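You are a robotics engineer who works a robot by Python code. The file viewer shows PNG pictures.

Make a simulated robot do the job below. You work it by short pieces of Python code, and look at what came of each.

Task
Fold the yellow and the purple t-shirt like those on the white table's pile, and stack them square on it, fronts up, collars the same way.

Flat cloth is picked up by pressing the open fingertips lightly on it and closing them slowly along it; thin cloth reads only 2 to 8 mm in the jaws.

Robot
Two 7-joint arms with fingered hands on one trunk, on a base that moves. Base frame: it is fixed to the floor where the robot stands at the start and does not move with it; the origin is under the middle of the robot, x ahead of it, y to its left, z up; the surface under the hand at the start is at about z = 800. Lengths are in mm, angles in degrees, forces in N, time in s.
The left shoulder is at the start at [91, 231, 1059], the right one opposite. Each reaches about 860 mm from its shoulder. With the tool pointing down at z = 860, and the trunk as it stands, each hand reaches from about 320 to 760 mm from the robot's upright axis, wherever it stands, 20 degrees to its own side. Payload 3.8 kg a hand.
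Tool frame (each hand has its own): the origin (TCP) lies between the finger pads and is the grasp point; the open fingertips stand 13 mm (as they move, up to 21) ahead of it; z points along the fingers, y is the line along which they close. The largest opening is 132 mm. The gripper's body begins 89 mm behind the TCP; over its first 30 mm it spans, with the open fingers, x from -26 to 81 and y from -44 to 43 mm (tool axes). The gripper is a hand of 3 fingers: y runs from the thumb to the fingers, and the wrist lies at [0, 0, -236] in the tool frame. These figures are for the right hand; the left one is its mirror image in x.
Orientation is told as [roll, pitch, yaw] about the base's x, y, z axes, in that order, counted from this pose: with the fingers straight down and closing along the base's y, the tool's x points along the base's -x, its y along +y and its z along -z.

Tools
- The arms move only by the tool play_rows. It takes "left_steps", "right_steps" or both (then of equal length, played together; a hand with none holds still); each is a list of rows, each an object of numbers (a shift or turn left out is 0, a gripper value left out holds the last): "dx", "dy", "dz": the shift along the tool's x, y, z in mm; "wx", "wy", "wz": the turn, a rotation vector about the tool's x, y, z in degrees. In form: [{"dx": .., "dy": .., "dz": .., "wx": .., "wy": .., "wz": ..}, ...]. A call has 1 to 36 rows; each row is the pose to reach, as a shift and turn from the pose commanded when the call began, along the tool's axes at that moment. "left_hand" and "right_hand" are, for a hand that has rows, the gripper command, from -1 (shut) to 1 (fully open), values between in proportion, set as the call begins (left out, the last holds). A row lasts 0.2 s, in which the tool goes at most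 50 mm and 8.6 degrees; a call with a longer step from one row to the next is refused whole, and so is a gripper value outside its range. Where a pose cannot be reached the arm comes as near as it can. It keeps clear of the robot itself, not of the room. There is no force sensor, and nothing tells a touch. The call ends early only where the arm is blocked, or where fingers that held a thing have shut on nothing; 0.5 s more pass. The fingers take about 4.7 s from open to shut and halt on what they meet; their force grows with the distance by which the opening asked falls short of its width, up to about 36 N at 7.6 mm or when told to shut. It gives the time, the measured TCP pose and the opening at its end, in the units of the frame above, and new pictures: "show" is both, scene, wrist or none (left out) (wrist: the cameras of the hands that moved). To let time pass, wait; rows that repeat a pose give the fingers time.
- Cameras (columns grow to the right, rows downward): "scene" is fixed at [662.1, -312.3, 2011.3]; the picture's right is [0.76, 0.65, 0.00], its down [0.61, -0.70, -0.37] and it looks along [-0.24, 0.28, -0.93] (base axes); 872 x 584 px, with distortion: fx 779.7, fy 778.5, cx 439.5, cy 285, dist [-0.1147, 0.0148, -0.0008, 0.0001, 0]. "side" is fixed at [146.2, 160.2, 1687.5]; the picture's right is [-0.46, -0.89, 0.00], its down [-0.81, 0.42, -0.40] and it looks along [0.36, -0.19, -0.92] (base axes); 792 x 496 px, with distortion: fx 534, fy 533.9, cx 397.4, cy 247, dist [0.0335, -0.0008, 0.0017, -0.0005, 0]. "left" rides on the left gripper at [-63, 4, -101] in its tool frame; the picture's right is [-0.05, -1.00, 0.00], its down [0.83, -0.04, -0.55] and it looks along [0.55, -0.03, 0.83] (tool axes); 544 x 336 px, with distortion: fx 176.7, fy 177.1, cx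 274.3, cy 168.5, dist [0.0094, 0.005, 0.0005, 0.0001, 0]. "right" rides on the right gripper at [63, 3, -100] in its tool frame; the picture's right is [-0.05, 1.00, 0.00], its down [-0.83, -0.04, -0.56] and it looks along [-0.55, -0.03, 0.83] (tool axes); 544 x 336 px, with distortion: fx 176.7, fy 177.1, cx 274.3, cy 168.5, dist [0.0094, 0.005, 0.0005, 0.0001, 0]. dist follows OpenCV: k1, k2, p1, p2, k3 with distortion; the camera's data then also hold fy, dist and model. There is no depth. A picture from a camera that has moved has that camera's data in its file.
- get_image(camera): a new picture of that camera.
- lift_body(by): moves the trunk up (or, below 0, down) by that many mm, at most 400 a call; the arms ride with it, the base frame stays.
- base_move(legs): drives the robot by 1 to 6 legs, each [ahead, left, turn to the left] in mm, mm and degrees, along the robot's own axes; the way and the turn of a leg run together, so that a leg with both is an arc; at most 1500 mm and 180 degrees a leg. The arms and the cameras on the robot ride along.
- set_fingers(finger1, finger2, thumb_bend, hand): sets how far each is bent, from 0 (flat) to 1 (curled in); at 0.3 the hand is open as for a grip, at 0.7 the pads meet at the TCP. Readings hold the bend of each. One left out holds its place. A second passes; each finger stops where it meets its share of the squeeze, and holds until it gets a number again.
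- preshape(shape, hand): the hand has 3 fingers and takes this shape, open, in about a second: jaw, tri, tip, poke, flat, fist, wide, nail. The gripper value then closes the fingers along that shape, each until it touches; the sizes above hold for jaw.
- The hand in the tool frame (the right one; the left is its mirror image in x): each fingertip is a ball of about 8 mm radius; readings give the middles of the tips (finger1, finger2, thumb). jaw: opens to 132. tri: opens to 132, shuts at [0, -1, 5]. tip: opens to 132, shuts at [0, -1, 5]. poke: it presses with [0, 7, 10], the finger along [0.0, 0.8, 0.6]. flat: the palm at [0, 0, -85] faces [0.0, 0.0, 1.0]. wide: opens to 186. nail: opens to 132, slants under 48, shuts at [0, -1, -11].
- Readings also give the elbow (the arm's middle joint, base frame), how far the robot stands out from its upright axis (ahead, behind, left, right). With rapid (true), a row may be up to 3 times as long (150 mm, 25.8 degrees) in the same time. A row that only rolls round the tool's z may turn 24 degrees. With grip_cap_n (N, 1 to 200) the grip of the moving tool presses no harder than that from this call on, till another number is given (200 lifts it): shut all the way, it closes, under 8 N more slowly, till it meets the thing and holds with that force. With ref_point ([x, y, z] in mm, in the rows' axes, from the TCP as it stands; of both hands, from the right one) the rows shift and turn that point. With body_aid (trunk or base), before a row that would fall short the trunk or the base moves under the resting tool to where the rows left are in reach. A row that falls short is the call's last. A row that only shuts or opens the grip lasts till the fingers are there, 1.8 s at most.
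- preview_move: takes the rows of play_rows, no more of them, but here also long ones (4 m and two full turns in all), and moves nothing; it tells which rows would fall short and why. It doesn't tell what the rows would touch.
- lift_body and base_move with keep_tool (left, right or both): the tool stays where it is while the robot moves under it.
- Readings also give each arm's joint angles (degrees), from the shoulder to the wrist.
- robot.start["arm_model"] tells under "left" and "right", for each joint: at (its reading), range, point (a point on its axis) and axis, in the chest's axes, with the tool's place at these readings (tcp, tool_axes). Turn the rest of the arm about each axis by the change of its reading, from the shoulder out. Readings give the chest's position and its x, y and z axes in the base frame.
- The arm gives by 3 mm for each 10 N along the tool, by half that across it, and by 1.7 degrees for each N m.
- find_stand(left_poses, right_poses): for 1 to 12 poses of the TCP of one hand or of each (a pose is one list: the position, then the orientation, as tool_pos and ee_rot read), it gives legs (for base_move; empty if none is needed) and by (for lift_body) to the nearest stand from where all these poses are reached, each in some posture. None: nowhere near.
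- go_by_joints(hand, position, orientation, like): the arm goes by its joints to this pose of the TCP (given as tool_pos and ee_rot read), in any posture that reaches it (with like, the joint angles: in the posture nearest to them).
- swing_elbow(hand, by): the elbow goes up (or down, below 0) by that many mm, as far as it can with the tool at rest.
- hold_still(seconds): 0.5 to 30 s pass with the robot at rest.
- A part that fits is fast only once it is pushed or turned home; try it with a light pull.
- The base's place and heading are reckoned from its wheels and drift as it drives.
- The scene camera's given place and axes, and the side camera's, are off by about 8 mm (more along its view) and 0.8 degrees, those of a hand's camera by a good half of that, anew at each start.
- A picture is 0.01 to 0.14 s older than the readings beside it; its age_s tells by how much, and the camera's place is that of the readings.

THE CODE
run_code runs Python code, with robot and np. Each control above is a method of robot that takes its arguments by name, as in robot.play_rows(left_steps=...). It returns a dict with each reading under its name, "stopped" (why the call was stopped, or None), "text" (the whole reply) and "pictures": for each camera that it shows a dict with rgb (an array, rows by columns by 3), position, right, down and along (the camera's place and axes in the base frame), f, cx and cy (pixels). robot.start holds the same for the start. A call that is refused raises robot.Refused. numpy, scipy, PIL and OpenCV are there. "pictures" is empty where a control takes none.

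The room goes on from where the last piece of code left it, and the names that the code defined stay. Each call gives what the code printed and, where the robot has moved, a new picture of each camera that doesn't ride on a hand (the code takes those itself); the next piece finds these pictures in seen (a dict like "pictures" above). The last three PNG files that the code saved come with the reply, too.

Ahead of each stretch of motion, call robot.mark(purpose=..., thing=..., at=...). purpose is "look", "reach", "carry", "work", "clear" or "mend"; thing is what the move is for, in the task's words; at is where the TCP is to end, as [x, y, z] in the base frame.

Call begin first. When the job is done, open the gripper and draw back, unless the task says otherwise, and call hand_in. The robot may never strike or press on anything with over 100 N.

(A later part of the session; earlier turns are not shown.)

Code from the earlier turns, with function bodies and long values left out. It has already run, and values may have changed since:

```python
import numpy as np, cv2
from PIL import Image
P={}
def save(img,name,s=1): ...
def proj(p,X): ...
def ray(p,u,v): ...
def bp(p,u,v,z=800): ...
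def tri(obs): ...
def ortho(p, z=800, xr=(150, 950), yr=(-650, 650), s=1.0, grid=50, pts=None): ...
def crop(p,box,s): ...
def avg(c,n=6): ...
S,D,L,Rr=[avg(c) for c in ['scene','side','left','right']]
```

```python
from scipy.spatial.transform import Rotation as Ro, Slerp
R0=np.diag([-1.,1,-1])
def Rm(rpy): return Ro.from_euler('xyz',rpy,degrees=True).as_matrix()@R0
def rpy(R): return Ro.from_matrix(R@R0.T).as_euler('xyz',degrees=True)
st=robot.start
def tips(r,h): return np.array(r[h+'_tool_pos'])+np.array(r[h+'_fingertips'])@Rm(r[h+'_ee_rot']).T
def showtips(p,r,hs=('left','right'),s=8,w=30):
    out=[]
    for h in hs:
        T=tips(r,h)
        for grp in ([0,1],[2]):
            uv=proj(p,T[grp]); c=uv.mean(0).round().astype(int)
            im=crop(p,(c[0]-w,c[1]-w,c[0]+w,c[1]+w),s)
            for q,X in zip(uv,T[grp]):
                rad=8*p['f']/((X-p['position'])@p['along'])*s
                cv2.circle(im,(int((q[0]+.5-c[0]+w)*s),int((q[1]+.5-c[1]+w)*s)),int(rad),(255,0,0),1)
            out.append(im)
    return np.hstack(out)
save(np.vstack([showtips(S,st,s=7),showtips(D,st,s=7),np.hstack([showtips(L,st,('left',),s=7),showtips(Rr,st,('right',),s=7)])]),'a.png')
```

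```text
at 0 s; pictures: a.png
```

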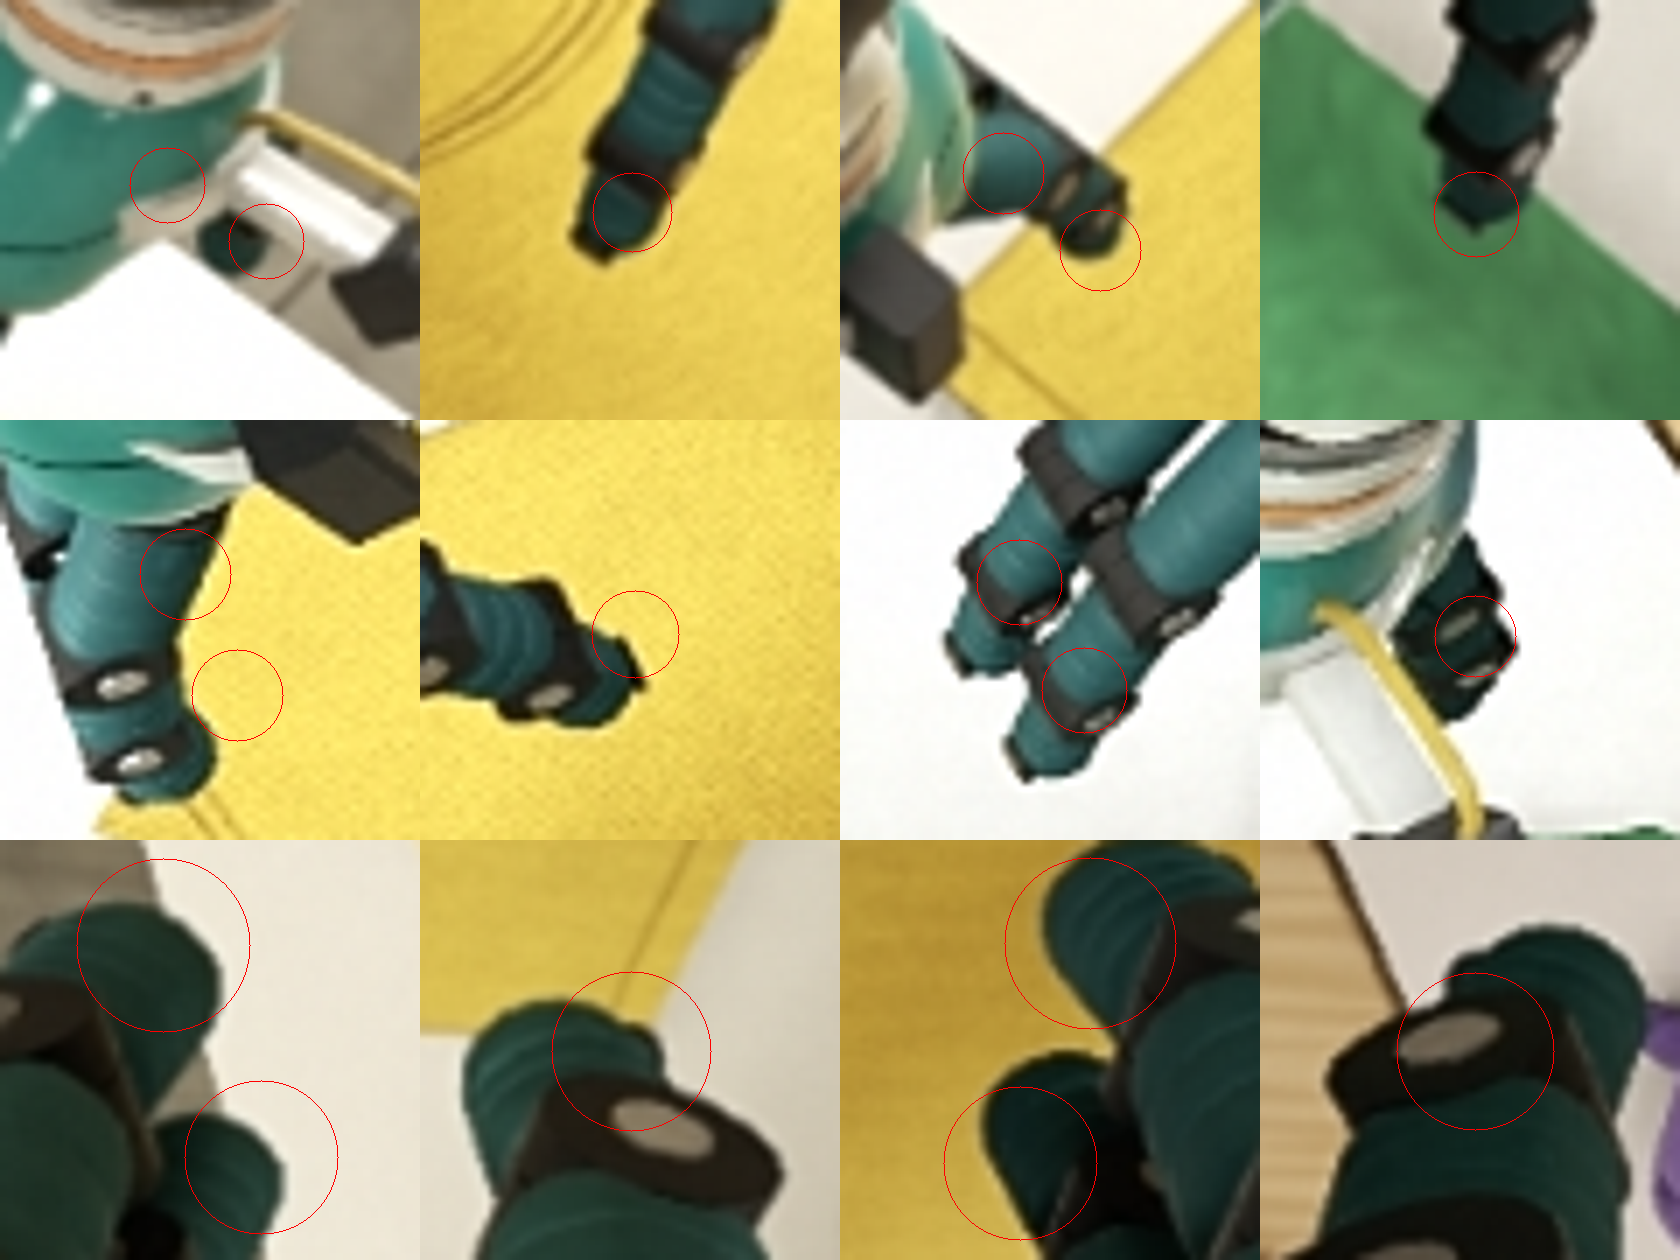

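```python
from scipy.optimize import least_squares
def corr(p,x):
    # x: 3 shift (cam axes, mm), 3 rot (deg, cam axes)
    q=dict(p); A=np.stack([p['right'],p['down'],p['along']],1)
    U,_,Vt=np.linalg.svd(A);A=U@Vt
    q['position']=p['position']+A@x[:3]
    B=A@Ro.from_rotvec(np.radians(x[3:6])).as_matrix()
    q['right'],q['down'],q['along']=B.T
    return q
feat={'A':dict(scene=(555,400),side=(346,203),right=(316,190.5)),
'B':dict(side=(428,363),right=(337,35.5)),
'C':dict(scene=(501.5,171.5),side=(279,437.5),left=(270.5,158),right=(511.5,24)),
'D':dict(scene=(482.5,164),side=(295.5,456),left=(276,172.5)),
'E':dict(scene=(491,116),left=(240,187)),
'F':dict(scene=(616,143),side=(137.5,427),left=(178.5,100.5)),
'G':dict(scene=(662.5,176.5),side=(120,363.5),left=(161.5,26),right=(527,150)),
'H':dict(scene=(721,292),side=(153,233)),
'I':dict(scene=(665,307),side=(211.5,238.5)),
'J':dict(scene=(652,288),side=(211,258)),
'T1':dict(scene=(533,51.5),left=(175.5,193)),
'T2':dict(scene=(791,240.5),right=(478,222))}
cams=dict(scene=S,side=D,left=L,right=Rr); names=list(cams)
off=[('scene','left',0,(-4.9,0)),('scene','left',2,(-3.1,1.4)),('scene','right',1,(-2.1,-4)),('scene','right',2,(.3,-3.4)),
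('side','left',1,(-9.3,9.3)),('side','left',2,(-6.4,7.4)),('side','right',1,(-4.4,7.6)),('side','right',0,(-4.6,6.9)),('side','right',2,(-3.7,6.6)),
('left','left',0,(-4.7,5.7)),('left','left',1,(-7.5,4)),('left','left',2,(-11,4)),('right','right',0,(5,-4)),('right','right',1,(5.4,-5.4)),('right','right',2,(11,-6.7))]
tipobs=[(c,h,tips(st,h)[i],proj(cams[c],tips(st,h)[i])+np.array(o)) for c,h,i,o in off]
fn=list(feat)
def res(x):
    cs={c:corr(cams[c],x[6*i:6*i+6]) for i,c in enumerate(names)}
    ho={'left':x[24:27],'right':x[27:30]}
    for h in ho: cs[h]['position']=cs[h]['position']+ho[h]
    zt=x[30]; r=[]
    for j,f in enumerate(fn):
        X=np.r_[x[31+2*j:33+2*j],zt+(0 if f[0]=='T' else 2)]
        for c,uv in feat[f].items(): r+=list((proj(cs[c],X)-(np.array(uv)-.5))/.8)
    for c,h,X,uv in tipobs: r+=list((proj(cs[c],X+ho[h])-uv)/(1.2 if c in('scene','side') else 2.5))
    for i,c in enumerate(names):
        sp,sr=((5,.5) if i<2 else (3,.3))
        r+=list(x[6*i:6*i+3]/np.array([sp,sp,sp*1.6]))+list(x[6*i+3:6*i+6]/sr)
    r+=list(x[24:30]/2.5)+[(zt-800)/5]
    return np.array(r)
x0=np.r_[np.zeros(30),800,np.concatenate([bp(cams[list(feat[f])[0]],*list(feat[f].values())[0])[:2] for f in fn])]
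so=least_squares(res,x0); x=so.x
np.set_printoptions(precision=1,suppress=True,linewidth=150)
CX={c:x[6*i:6*i+6].copy() for i,c in enumerate(names)}
print({k:np.round(v,2).tolist() for k,v in CX.items()},x[24:31],np.sqrt(np.mean(so.fun**2)))
for j,f in enumerate(fn): print(f,x[31+2*j:33+2*j])
def cam(c,n=1):
    p=avg(c,n); return corr(p,CX[c])
Sc,Dc=corr(S,CX['scene']),corr(D,CX['side'])
a=ortho(Sc,z=830,xr=(150,450),yr=(-350,-50),s=2.5);b=ortho(Dc,z=830,xr=(150,450),yr=(-350,-50),s=2.5)
save(np.hstack([a,b]),'a.png')
print(tri([(Sc,230+800/5,280+385/5),(Dc,455+(983-900)/5,205+318/5)]), tri([(Sc,230+420/5,280+818/5),(Dc,455+(1418-900)/5,205+132/5)]))
```

```text
{'scene': [0.79, -1.73, -10.93, -0.23, 0.01, 0.65], 'side': [0.51, -3.77, 10.63, 0.28, 0.47, 0.44], 'left': [4.95, -2.54, -3.36, 0.1, 0.16, -0.32], 'right': [-4.63, 2.91, -2.76, -0.18, -0.04, -0.27]} [  1.4  -1.2  -1.8  -2.6   1.8  -0.1 805.4] 0.6525521182356094
A [620.1  12.6]
B [290.7  22.4]
C [298.2 281.6]
D [262.1 269.5]
E [210.  359.8]
F [416.7 463.5]
G [523.8 460.7]
H [725.2 342.8]
I [666.5 256.5]
J [630.5 270.3]
T1 [179. 529.]
T2 [770.  504.7]
(array([ 384.6, -111. ,  852. ]), [0.6615979970328992, 0.6615979970329607]) (array([ 380.6, -287.8,  831.5]), [2.8918167021652192, 2.8918167021651118])
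at 0 s; pictures: a.png
```

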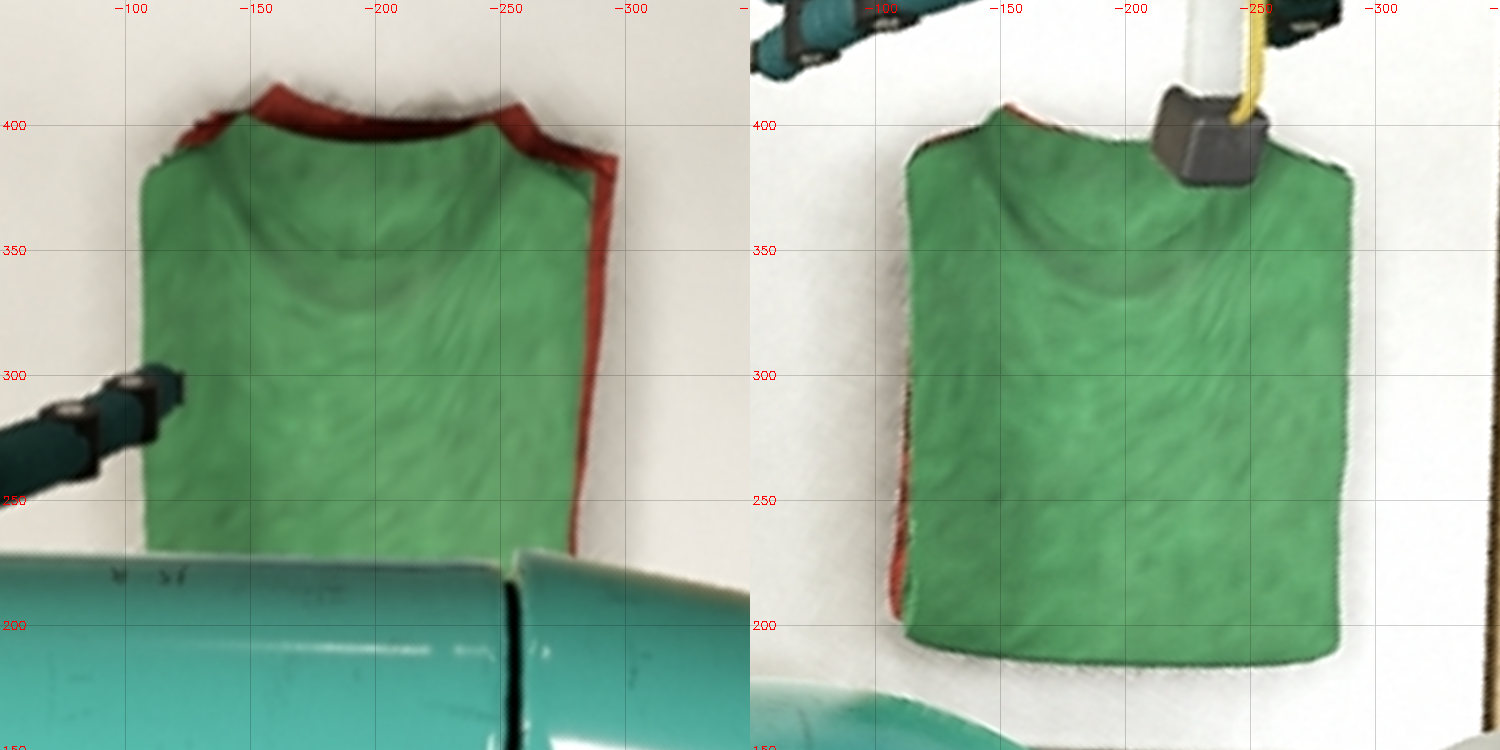

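```python
HS=('left','right')
last=dict(st)
cmd={h:(np.array(st[h+'_tool_pos'],float),Rm(st[h+'_ee_rot'])) for h in HS}
def sync(r,hs=HS):
    global last
    last=r
    for h in hs: cmd[h]=(np.array(r[h+'_tool_pos'],float),Rm(r[h+'_ee_rot']))
def G(w): return float(np.clip(w/66-1,-1,1))
def torow(h,p,R):
    p0,Q=cmd[h]; d=Q.T@(np.asarray(p,float)-p0); w=np.degrees(Ro.from_matrix(Q.T@R).as_rotvec())
    return dict(dx=float(d[0]),dy=float(d[1]),dz=float(d[2]),wx=float(w[0]),wy=float(w[1]),wz=float(w[2]))
def rep(r,hs=HS):
    print('t',r['time_s'],'stopped',r['stopped'])
    for h in hs: print(' ',h,r[h+'_tool_pos'],r[h+'_ee_rot'],'w',r[h+'_grip_width'],'err',np.array(r[h+'_tool_pos'])-cmd[h][0],'tips',r[h+'_fingertips'],'q',r[h+'_joint angles'])
def play(left=None,right=None,gl=None,gr=None,prev=False,quiet=False,**kw):
    global last
    a={}
    if left is not None: a['left_steps']=[torow('left',*q) for q in left]
    if right is not None: a['right_steps']=[torow('right',*q) for q in right]
    if prev:
        r=robot.preview_move(**a); print(r['text']); return r
    if gl is not None: a['left_hand']=G(gl)
    if gr is not None: a['right_hand']=G(gr)
    r=robot.play_rows(**a,**kw); last=r
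    for h,q in (('left',left),('right',right)):
        if q is not None: cmd[h]=(np.array(q[-1][0],float),q[-1][1])
    hs=[h for h,q in (('left',left),('right',right)) if q is not None]
    if not quiet or r['stopped']: rep(r,hs)
    if r['stopped']:
        print(r['text']); sync(r,hs)
    return r
from scipy.interpolate import PchipInterpolator
def path(h,wps,n=None,v=40,w=7.5,start=None,ease=True):
    # smooth path through waypoints [(p,R),...] from the commanded pose
    W=[start or cmd[h]]+list(wps)
    Pp=np.array([q[0] for q in W],float); Rs=Ro.from_matrix(np.array([q[1] for q in W]))
    seg=np.maximum(np.maximum(np.linalg.norm(np.diff(Pp,axis=0),axis=1)/v,np.degrees((Rs[:-1].inv()*Rs[1:]).magnitude())/w),1e-3)
    s=np.r_[0,np.cumsum(seg)]
    if n is None: n=max(1,int(np.ceil(s[-1]*(1.25 if ease else 1.05))))
    t=np.arange(1,n+1)/n
    if ease: t=t-0.22*np.sin(2*np.pi*t)/(2*np.pi)*1.0
    t=np.clip(t*s[-1],0,s[-1])
    f=PchipInterpolator(s,Pp) if len(W)>2 else (lambda tt: Pp[0]+(Pp[1]-Pp[0])*tt/s[-1])
    sl=Slerp(s,Rs)
    return [(np.array(f(tt)),sl(tt).as_matrix()) for tt in t]
def both(lw,rw,**k):
    n=max(len(path('left',lw,**k)),len(path('right',rw,**k)))
    return path('left',lw,n=n,**k),path('right',rw,n=n,**k)
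def PO(p,yaw=0,pitch=0,roll=0): return (np.array(p,float),Rm([roll,pitch,yaw]))
def Ry(a): return Ro.from_euler('y',a,degrees=True).as_matrix()
def Rx(a): return Ro.from_euler('x',a,degrees=True).as_matrix()
def Rz(a): return Ro.from_euler('z',a,degrees=True).as_matrix()
def pl(p,R): return [float(v) for v in p]+[float(v) for v in rpy(R)]
for yaw in (-92,88):
    Rg=Rz(yaw)@R0
    # Ry(-a): fingers point toward +x
    far_l=[pl((695,330,820),Rg),pl((560,335,950),Ry(-25)@Rg),pl((410,340,830),Ry(-45)@Rg)]
    far_r=[pl((600,40,820),Rg),pl((545,40,880),Ry(-25)@Rg),pl((485,42,830),Ry(-45)@Rg)]
    near_l=[pl((240,345,820),Rg),pl((380,340,950),Ry(10)@Rg),pl((525,335,835),Ry(20)@Rg)]
    near_r=[pl((310,50,820),Rg),pl((365,48,880),Ry(10)@Rg),pl((425,45,830),Ry(20)@Rg)]
    for nm,a,b in (('far',far_l,far_r),('near',near_l,near_r),('all',far_l+near_l,far_r+near_r)):
        r=robot.find_stand(left_poses=a,right_poses=b); print(yaw,nm,r['text'][:300])
```

```text
-92 far legs: None
by: None
-92 near legs: []
by: -200.0
-92 all legs: None
by: None
88 far legs: None
by: None
88 near legs: []
by: -200.0
88 all legs: None
by: None
at 0 s; pictures: scene, side
```

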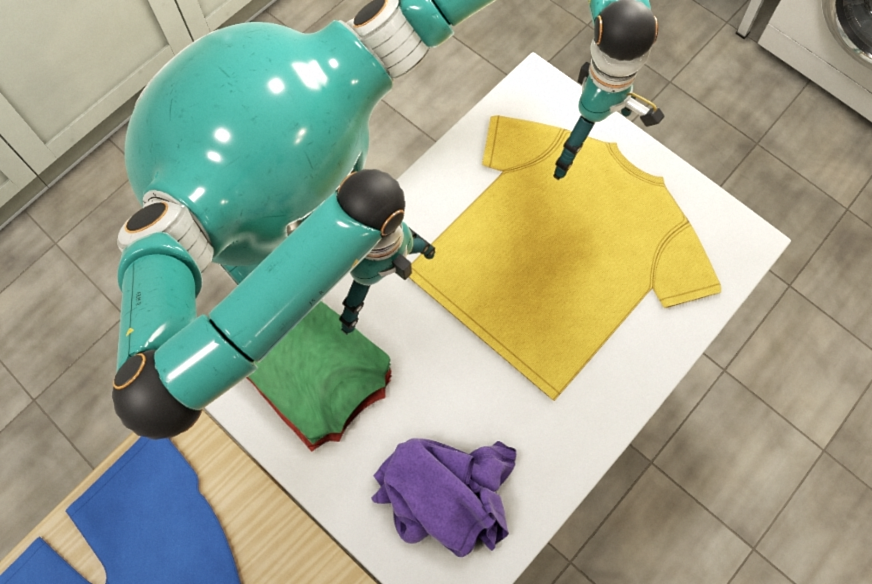

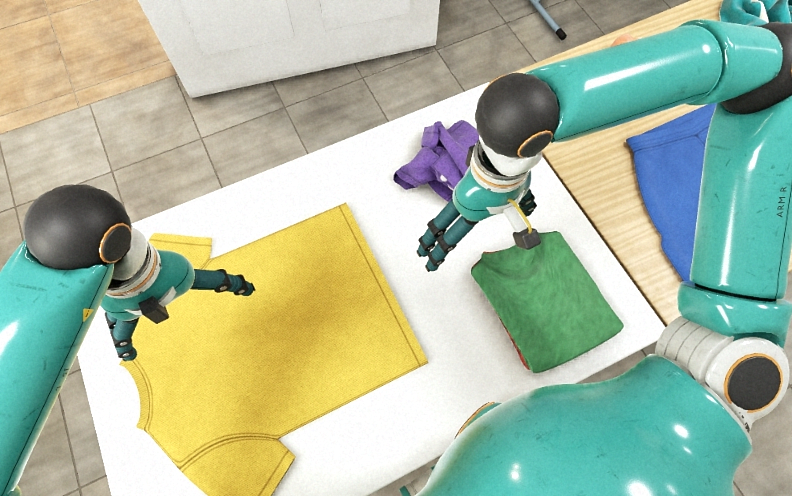

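```python
AM=st['arm_model']
def fk(h,q):
    m=AM[h]; R=np.eye(3); t=np.zeros(3); pts=[];axs=[]
    for i in range(7):
        a=np.array(m['axis'][i]);a/=np.linalg.norm(a); p=np.array(m['point'][i])
        pts.append(R@p+t);axs.append(R@a)
        th=np.radians(q[i]-m['at'][i]); K=np.array([[0,-a[2],a[1]],[a[2],0,-a[0]],[-a[1],a[0],0]])
        Ri=np.eye(3)+np.sin(th)*K+(1-np.cos(th))*K@K
        t=t+R@(p-Ri@p); R=R@Ri
    return R@np.array(m['tcp'])+t, R@np.array(m['tool_axes']).T, np.array(pts),np.array(axs)
CH=(np.array(st['chest position']),np.array(st['chest axes']).T)
for h in HS:
    p,R,pts,_=fk(h,AM[h]['at']); print(CH[0]+CH[1]@p, rpy(CH[1]@R), (CH[0]+pts@CH[1].T)[[1,3,5]])
def ik(h,p,R,ch,q0,it=60):
    pt=ch[1].T@(p-ch[0]); Rt=ch[1].T@R; q=np.array(q0,float); rg=np.array(AM[h]['range'])
    for k in range(it):
        pp,RR,pts,ax=fk(h,q)
        e=np.r_[pt-pp,200*Ro.from_matrix(Rt@RR.T).as_rotvec()]
        if np.linalg.norm(e)<.5: break
        J=np.vstack([np.cross(ax,pp-pts).T,200*ax.T])
        for _ in range(2):
            dq=np.degrees(J.T@np.linalg.solve(J@J.T+100*np.eye(6),e))
            bad=((q<=rg[:,0]+2.01)&(dq<0))|((q>=rg[:,1]-2.01)&(dq>0))
            if not bad.any(): break
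            J[:,bad]=0
        dq*=min(1,15/max(1e-6,np.abs(dq).max()))
        q=np.clip(q+dq,rg[:,0]+2,rg[:,1]-2)
    return q,np.linalg.norm(e),ch[0]+pts@ch[1].T
def chest(bx,by,hd=0):
    c0=CH[0]-np.array([-2.3,-.3,0]); return (Rz(hd)@c0+np.array([bx,by,0]),Rz(hd)@CH[1])
def chk(h,poses,ch,q0=None,show=True):
    q=last[h+'_joint angles'] if q0 is None else q0; out=[]
    for p,R in poses:
        q,e,pts=ik(h,np.array(p,float),R,ch,q); out.append((e,q,pts))
        if show: print('  ',h,np.array(p),'e %.0f'%e,q.round(),'elbow',pts[3].round())
    return out
for base in [(0,0),(0,130),(-30,130)]:
    print(base); ch=chest(*base)
    Rg=Rz(-92)@R0
    chk('left',[((695,330,820),Rg),((560,335,950),Ry(-20)@Rg),((410,340,830),Ry(-35)@Rg),((240,345,820),Rg),((380,340,950),Ry(10)@Rg),((525,335,835),Ry(20)@Rg)],ch)
    chk('right',[((600,40,820),Rg),((545,40,880),Ry(-25)@Rg),((485,42,830),Ry(-45)@Rg),((310,50,820),Rg),((365,48,880),Ry(10)@Rg),((425,45,830),Ry(20)@Rg)],ch)
r=play(left=[PO((695,330,820),-92)],right=[PO((600,40,820),-92)],prev=True)
r=play(left=[PO((695,330,820),88)],right=[PO((600,40,820),88)],prev=True)
```

```text
[ 434.8  288.8 1058.8] [-0.4  0.2 -0.5] [[  91.3  231.  1059.2]
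 [ 229.8  486.4 1202.1]
 [ 435.4  290.2 1295.2]]
[ 367.7  -79.6 1060.6] [-0.1 -0.2 -0.5] [[  92.3 -231.9 1057.8]
 [ 321.7 -369.5 1240.1]
 [ 366.8  -79.4 1297. ]]
(0, 0)
   left [695 330 820] e 2 [ 111.   53.  -72.   40.  -90.   91. -170.] elbow [ 396.  361. 1051.]
   left [560 335 950] e 0 [ 110.   93.  -62.  108.  -88.   84. -139.] elbow [ 246.  513. 1117.]
   left [410 340 830] e 31 [  20.  145.  -24.  142. -153.   11.  -62.] elbow [ 157.  439. 1272.]
   left [240 345 820] e 44 [  38.  145.  -35.  142.  -51.   45. -162.] elbow [ 114.  448. 1276.]
   left [380 340 950] e 0 [  26.  145.   -0.  114.  -37.   76. -161.] elbow [ 153.  429. 1281.]
   left [525 335 835] e 10 [ -64.  145.   97.   69.  -73.  101. -156.] elbow [ 311.  435. 1100.]
   right [600  40 820] e 0 [ 132.   25. -102.   58.  115.  -77.   57.] elbow [ 412. -186. 1112.]
   right [545  40 880] e 0 [ 151.   35. -110.  100.   93.  -61.   96.] elbow [ 375. -222. 1220.]
   right [485  42 830] e 0 [ 154.   23. -119.  121.   62.  -68.  142.] elbow [ 363. -152. 1221.]
   right [310  50 820] e 0 [ 150.   31. -103.  122.  108.  -57.  114.] elbow [ 377. -196. 1212.]
   right [365  48 880] e 0 [146.  38. -98. 106. 125. -70.  90.] elbow [ 385. -237. 1201.]
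   right [425  45 830] e 0 [135.  33. -99.  86. 129. -78.  73.] elbow [ 410. -226. 1136.]
(0, 130)
   left [695 330 820] e 0 [ 122.   44.  -95.   43.  -72.   83. -157.] elbow [ 413.  428. 1081.]
   left [560 335 950] e 0 [ 141.   78.  -95.  111.  -85.   76. -120.] elbow [ 304.  577. 1180.]
   left [410 340 830] e 52 [ 165.   69. -145.  142. -114.   49.  -77.] elbow [ 288.  536. 1250.]
   left [240 345 820] e 72 [ 168.   69. -145.  142.  -61.   53. -113.] elbow [ 281.  535. 1258.]
   left [380 340 950] e 0 [ 167.   81. -122.  122.  -51.   82. -124.] elbow [ 253.  581. 1236.]
   left [525 335 835] e 0 [ 140.   57. -123.   81.  -46.   81. -148.] elbow [ 373.  486. 1169.]
   right [600  40 820] e 0 [ 131.   47. -102.   77.  111.  -74.   55.] elbow [ 404. -175. 1127.]
   right [545  40 880] e 0 [ 145.   59. -109.  116.   84.  -64.   91.] elbow [ 357. -225. 1201.]
   right [485  42 830] e 0 [ 141.   51. -116.  140.   44.  -79.  133.] elbow [ 384. -190. 1175.]
   right [310  50 820] e 0 [ 147.   55. -109.  141.   99.  -58.  110.] elbow [ 363. -202. 1209.]
   right [365  48 880] e 0 [ 148.   60. -105.  123.  123.  -70.   82.] elbow [ 350. -229. 1212.]
   right [425  45 830] e 0 [ 136.   54. -107.  103.  127.  -75.   66.] elbow [ 385. -207. 1159.]
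(-30, 130)
   left [695 330 820] e 4 [ 118.   31.  -76.   17.  -89.   90. -170.] elbow [ 392.  362. 1052.]
   left [560 335 950] e 0 [ 121.   74.  -70.  104.  -92.   88. -124.] elbow [ 304.  572. 1123.]
   left [410 340 830] e 32 [  56.   42.   -7.  142. -137.  113. -126.] elbow [239. 594. 882.]
   left [240 345 820] e 92 [ 66.  69. -21. 142. -77. 113. -96.] elbow [239. 588. 873.]
   left [380 340 950] e 0 [ 105.   74.  -44.  116.  -65.  113. -109.] elbow [ 298.  590. 1075.]
   left [525 335 835] e 0 [ 104.   53.  -58.   71.  -84.  113. -138.] elbow [ 360.  502. 1020.]
   right [600  40 820] e 0 [ 129.   43. -101.   66.  112.  -77.   49.] elbow [ 381. -155. 1115.]
   right [545  40 880] e 0 [ 144.   57. -109.  110.   85.  -63.   86.] elbow [ 334. -219. 1196.]
   right [485  42 830] e 0 [ 140.   52. -116.  135.   44.  -74.  128.] elbow [ 352. -198. 1173.]
   right [310  50 820] e 0 [ 144.   56. -108.  136.  100.  -61.  104.] elbow [ 335. -213. 1197.]
   right [365  48 880] e 0 [ 145.   59. -103.  117.  122.  -73.   78.] elbow [ 327. -227. 1201.]
   right [425  45 830] e 0 [ 134.   52. -105.   95.  127.  -79.   62.] elbow [ 361. -199. 1148.]
every row is in reach
left fingertips at the last pose, as now bent (base frame): [[769.0, 315.0, 815.0], [769.0, 339.0, 815.0], [620.0, 332.0, 816.0]]
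right fingertips at the last pose, as now bent (base frame): [[674.0, 49.0, 815.0], [674.0, 25.0, 815.0], [525.0, 42.0, 816.0]]
every row is in reach
left fingertips at the last pose, as now bent (base frame): [[622.0, 344.0, 815.0], [621.0, 320.0, 815.0], [770.0, 327.0, 816.0]]
right fingertips at the last pose, as now bent (base frame): [[526.0, 30.0, 815.0], [527.0, 54.0, 815.0], [675.0, 37.0, 816.0]]
at 0 s; pictures: scene, side
```

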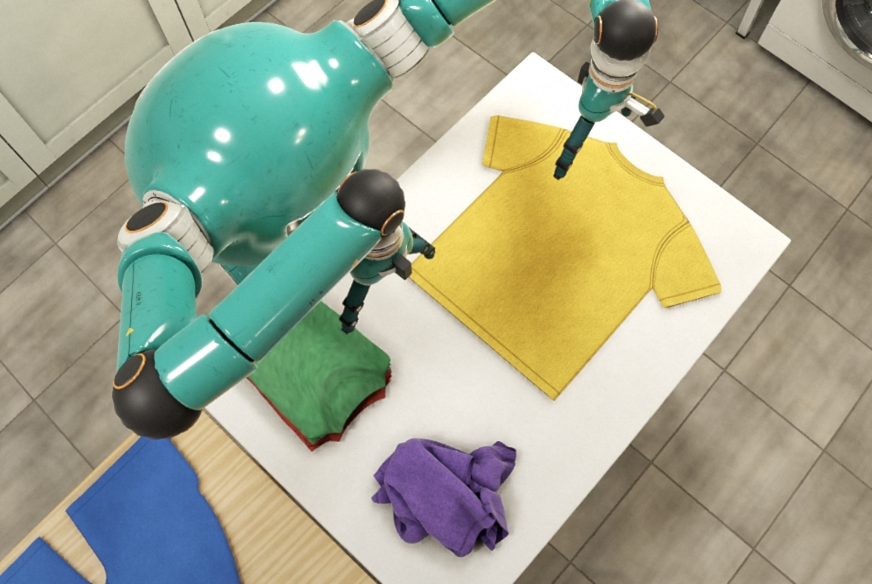

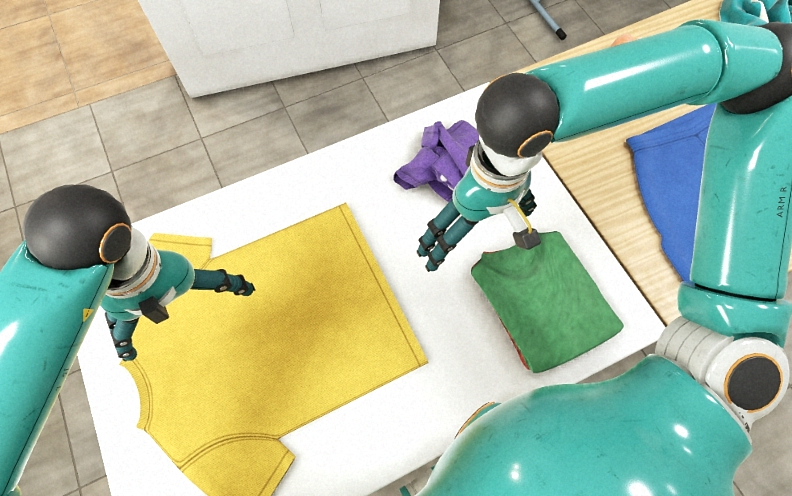

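```python
ch=chest(-2.3,-.3)
RL=Rz(88)@R0; RR_=Rz(-92)@R0
chk('left',[((684,330,820),RL),((560,335,950),Ry(-15)@RL),((440,340,830),Ry(-30)@RL)],ch)
pL=np.array([684,330,850.]); pR=np.array([590,38,850.])
l,r=both([(np.array([640,322,940.]),Rz(65)@R0),(pL,RL)],[(np.array([555,20,940.]),Rz(-68)@R0),(pR,RR_)])
print(len(l))
play(left=l,right=r,prev=True)
robot.mark(purpose='reach',thing='yellow t-shirt, far sleeve and hem corner',at=[684,330,822])
res_=play(left=l,right=r,gl=42,gr=42)
def wr(s=2,name='wr.png'):
    a,b=cam('left'),cam('right'); save(np.vstack([a['rgb'],b['rgb']]),name,s); return a,b
a,b=wr()
```

```text
left [684 330 820] e 0 [ 124.   55. -110.   45.  -60.   79.    9.] elbow [ 389.  359. 1100.]
   left [560 335 950] e 0 [ 151.   90. -113.  102.  -77.   75.   36.] elbow [ 243.  489. 1183.]
   left [440 340 830] e 1 [ 165.  119. -145.  142. -120.   62.   59.] elbow [ 119.  552. 1092.]
16
every row is in reach
left fingertips at the last pose, as now bent (base frame): [[610.0, 344.0, 845.0], [610.0, 320.0, 845.0], [759.0, 327.0, 846.0]]
right fingertips at the last pose, as now bent (base frame): [[664.0, 47.0, 845.0], [664.0, 23.0, 845.0], [515.0, 40.0, 846.0]]
t 3.7 stopped None
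  left [683.8, 330.1, 849.7] [0.0, 0.3, 87.9] w 42.6 err [-0.2  0.1 -0.3] tips [[-11.6, 28.7, 5.2], [11.6, 29.0, 5.4], [0.2, -29.8, 4.3]] q [126.2, 55.7, -107.9, 43.6, -61.2, 82.3, 8.3]
  right [589.8, 38.0, 849.7] [-0.2, 0.2, -92.0] w 40.3 err [-0.2  0.  -0.3] tips [[11.6, 28.7, 5.0], [-12.6, 28.7, 4.9], [-0.7, -29.8, 4.7]] q [135.8, 27.2, -102.5, 60.4, 117.9, -77.8, 58.1]
at 4 s; pictures: scene, side, wr.png
```

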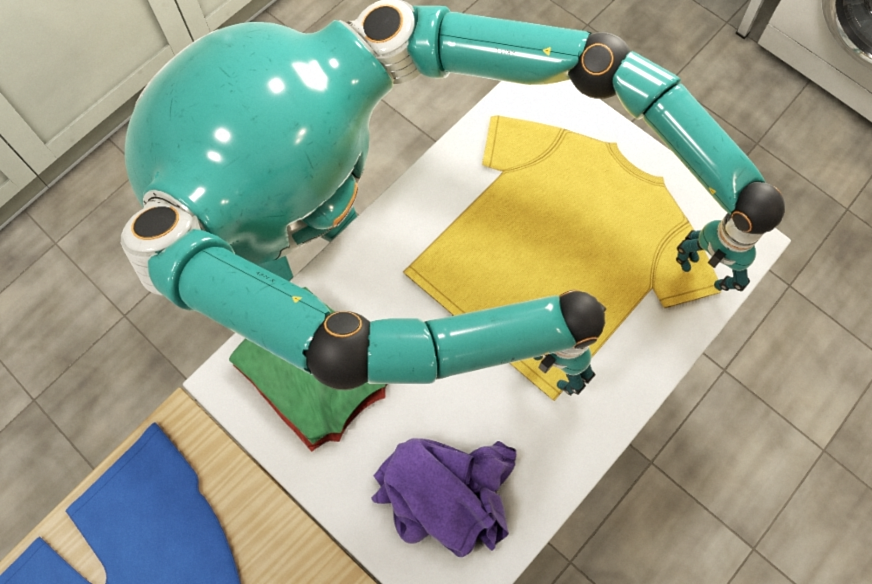

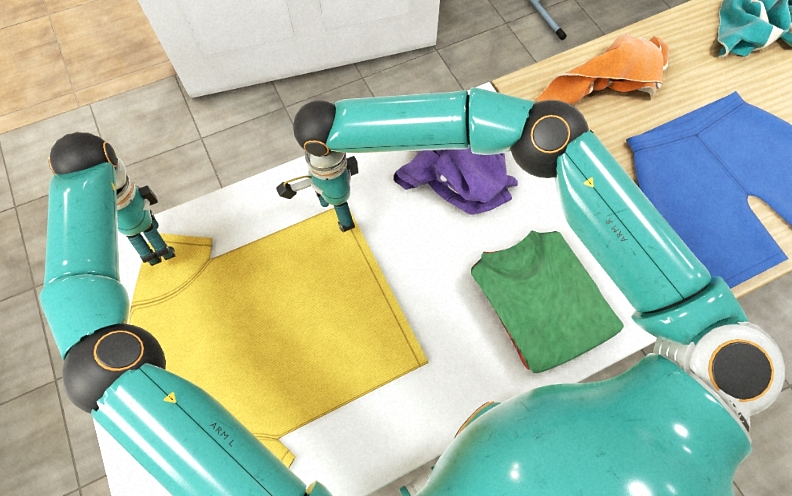

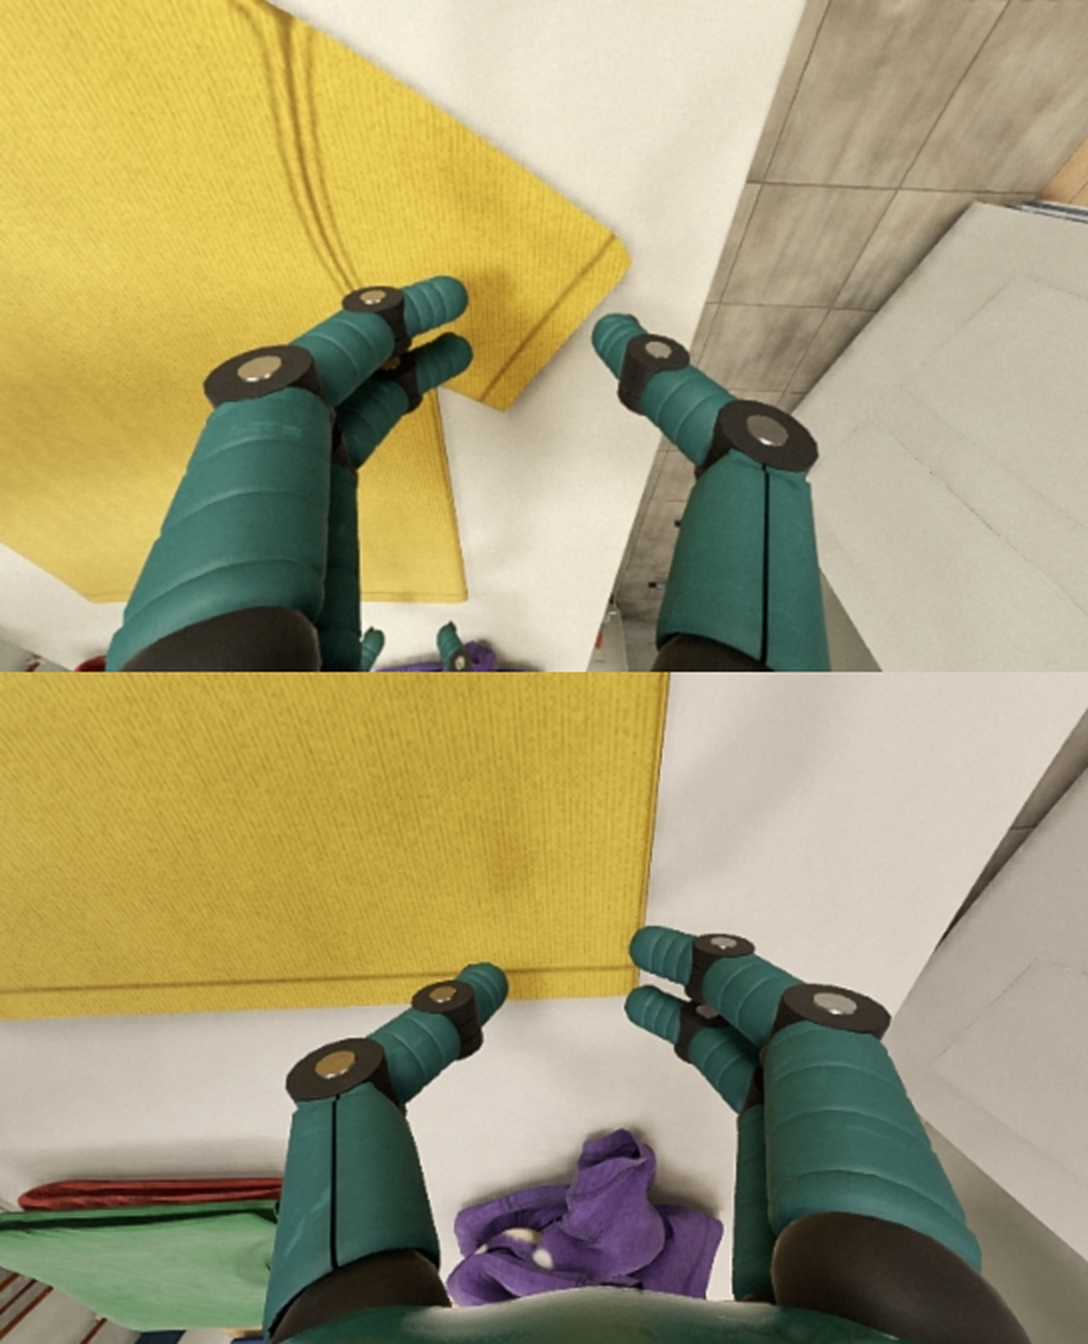

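```python
Sc0,Dc0,Lc0,Rc0=[corr(cams[c],CX[c]) for c in names]
print('A',tri([(Sc0,554.5,399.5),(Dc0,345.5,202.5),(b,638/2-.5,(996-672)/2-.5),(a,467/2-.5,600/2-.5)]))
print('I',tri([(Sc0,664.5,306.5),(Dc0,211,238),(a,503/2-.5,410/2-.5)]))
print('H',tri([(Sc0,720.5,291.5),(Dc0,152.5,232.5),(a,631/2-.5,263/2-.5)]))
for z in (800,805,810):
    print(z,bp(b,638/2-.5,(996-672)/2-.5,z),bp(a,503/2-.5,410/2-.5,z),bp(a,631/2-.5,263/2-.5,z))
save(np.hstack([ortho(a,z=806,xr=(580,760),yr=(230,410),s=4,grid=20,pts=tips(last,'left')),ortho(b,z=806,xr=(500,680),yr=(-40,140),s=4,grid=20,pts=tips(last,'right'))]),'a.png')
save(np.vstack([np.hstack([showtips(a,last,('left',),s=7),showtips(b,last,('right',),s=7)]),showtips(cam('scene'),last,s=7),showtips(cam('side'),last,s=7)]),'b.png')
```

```text
A (array([620.3,  11.6, 812.1]), [0.48736801488642706, 3.242566633561627, 3.2226332309782486, 0.5842922321207317])
I (array([665.5, 255.4, 810.7]), [0.9343478881181164, 0.7365776435367886, 0.5333960811451932])
H (array([724.2, 341.8, 809.1]), [1.2943787720536821, 1.6878329226241298, 1.085550646086156])
800 [626.2   2.  800. ] [663.3 243.9 800. ] [725.7 337.4 800. ]
805 [625.    5.1 805. ] [664.2 249.  805. ] [724.4 339.4 805. ]
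810 [623.8   8.3 810. ] [665.  254.1 810. ] [723.2 341.4 810. ]
at 4 s; pictures: a.png, b.png
```

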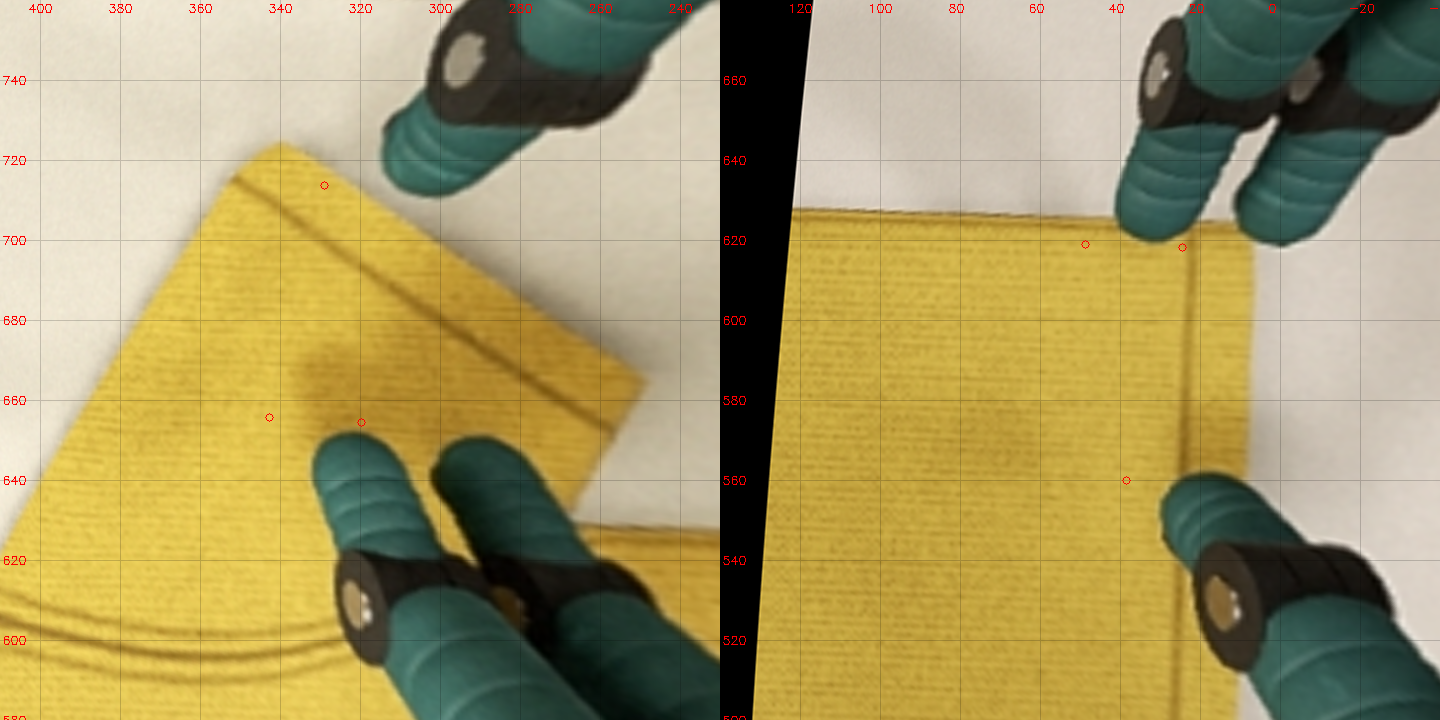

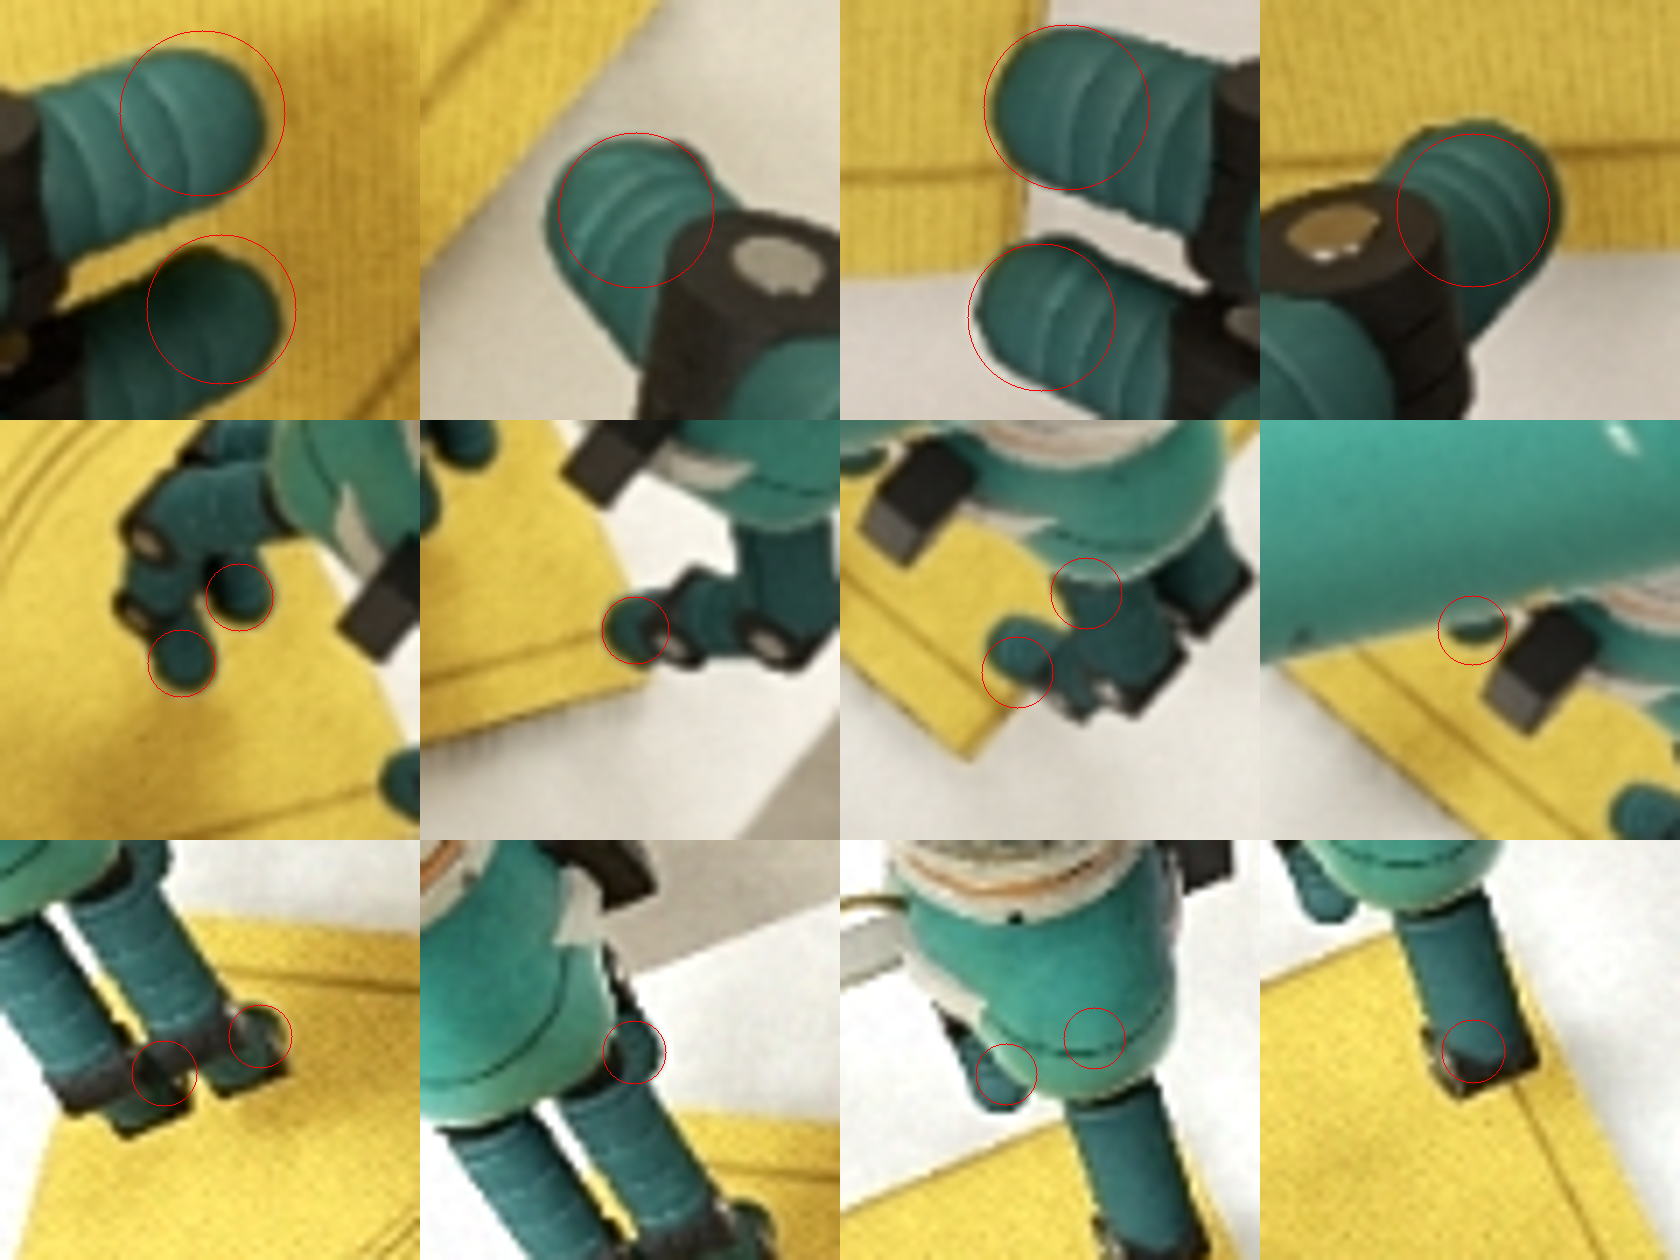

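```python
pL=np.array([685,331,818.]); pR=np.array([591,38,818.])
l,r=both([(pL,RL)],[(pR,RR_)],v=10)
res_=play(left=l,right=r)
a,b=wr()
```

```text
t 5.2 stopped None
  left [684.8, 331.1, 818.5] [-0.1, 0.2, 87.8] w 42.6 err [-0.2  0.1  0.5] tips [[-11.6, 28.7, 5.2], [11.6, 29.0, 5.4], [0.2, -29.8, 4.3]] q [123.1, 55.1, -107.6, 43.7, -61.5, 79.3, 8.2]
  right [591.0, 38.0, 818.2] [-0.1, 0.2, -91.9] w 40.3 err [0.  0.  0.2] tips [[11.6, 28.7, 5.0], [-12.6, 28.7, 4.9], [-0.7, -29.8, 4.7]] q [132.9, 26.4, -102.8, 60.5, 115.8, -75.3, 58.5]
at 5 s; pictures: scene, side, wr.png
```

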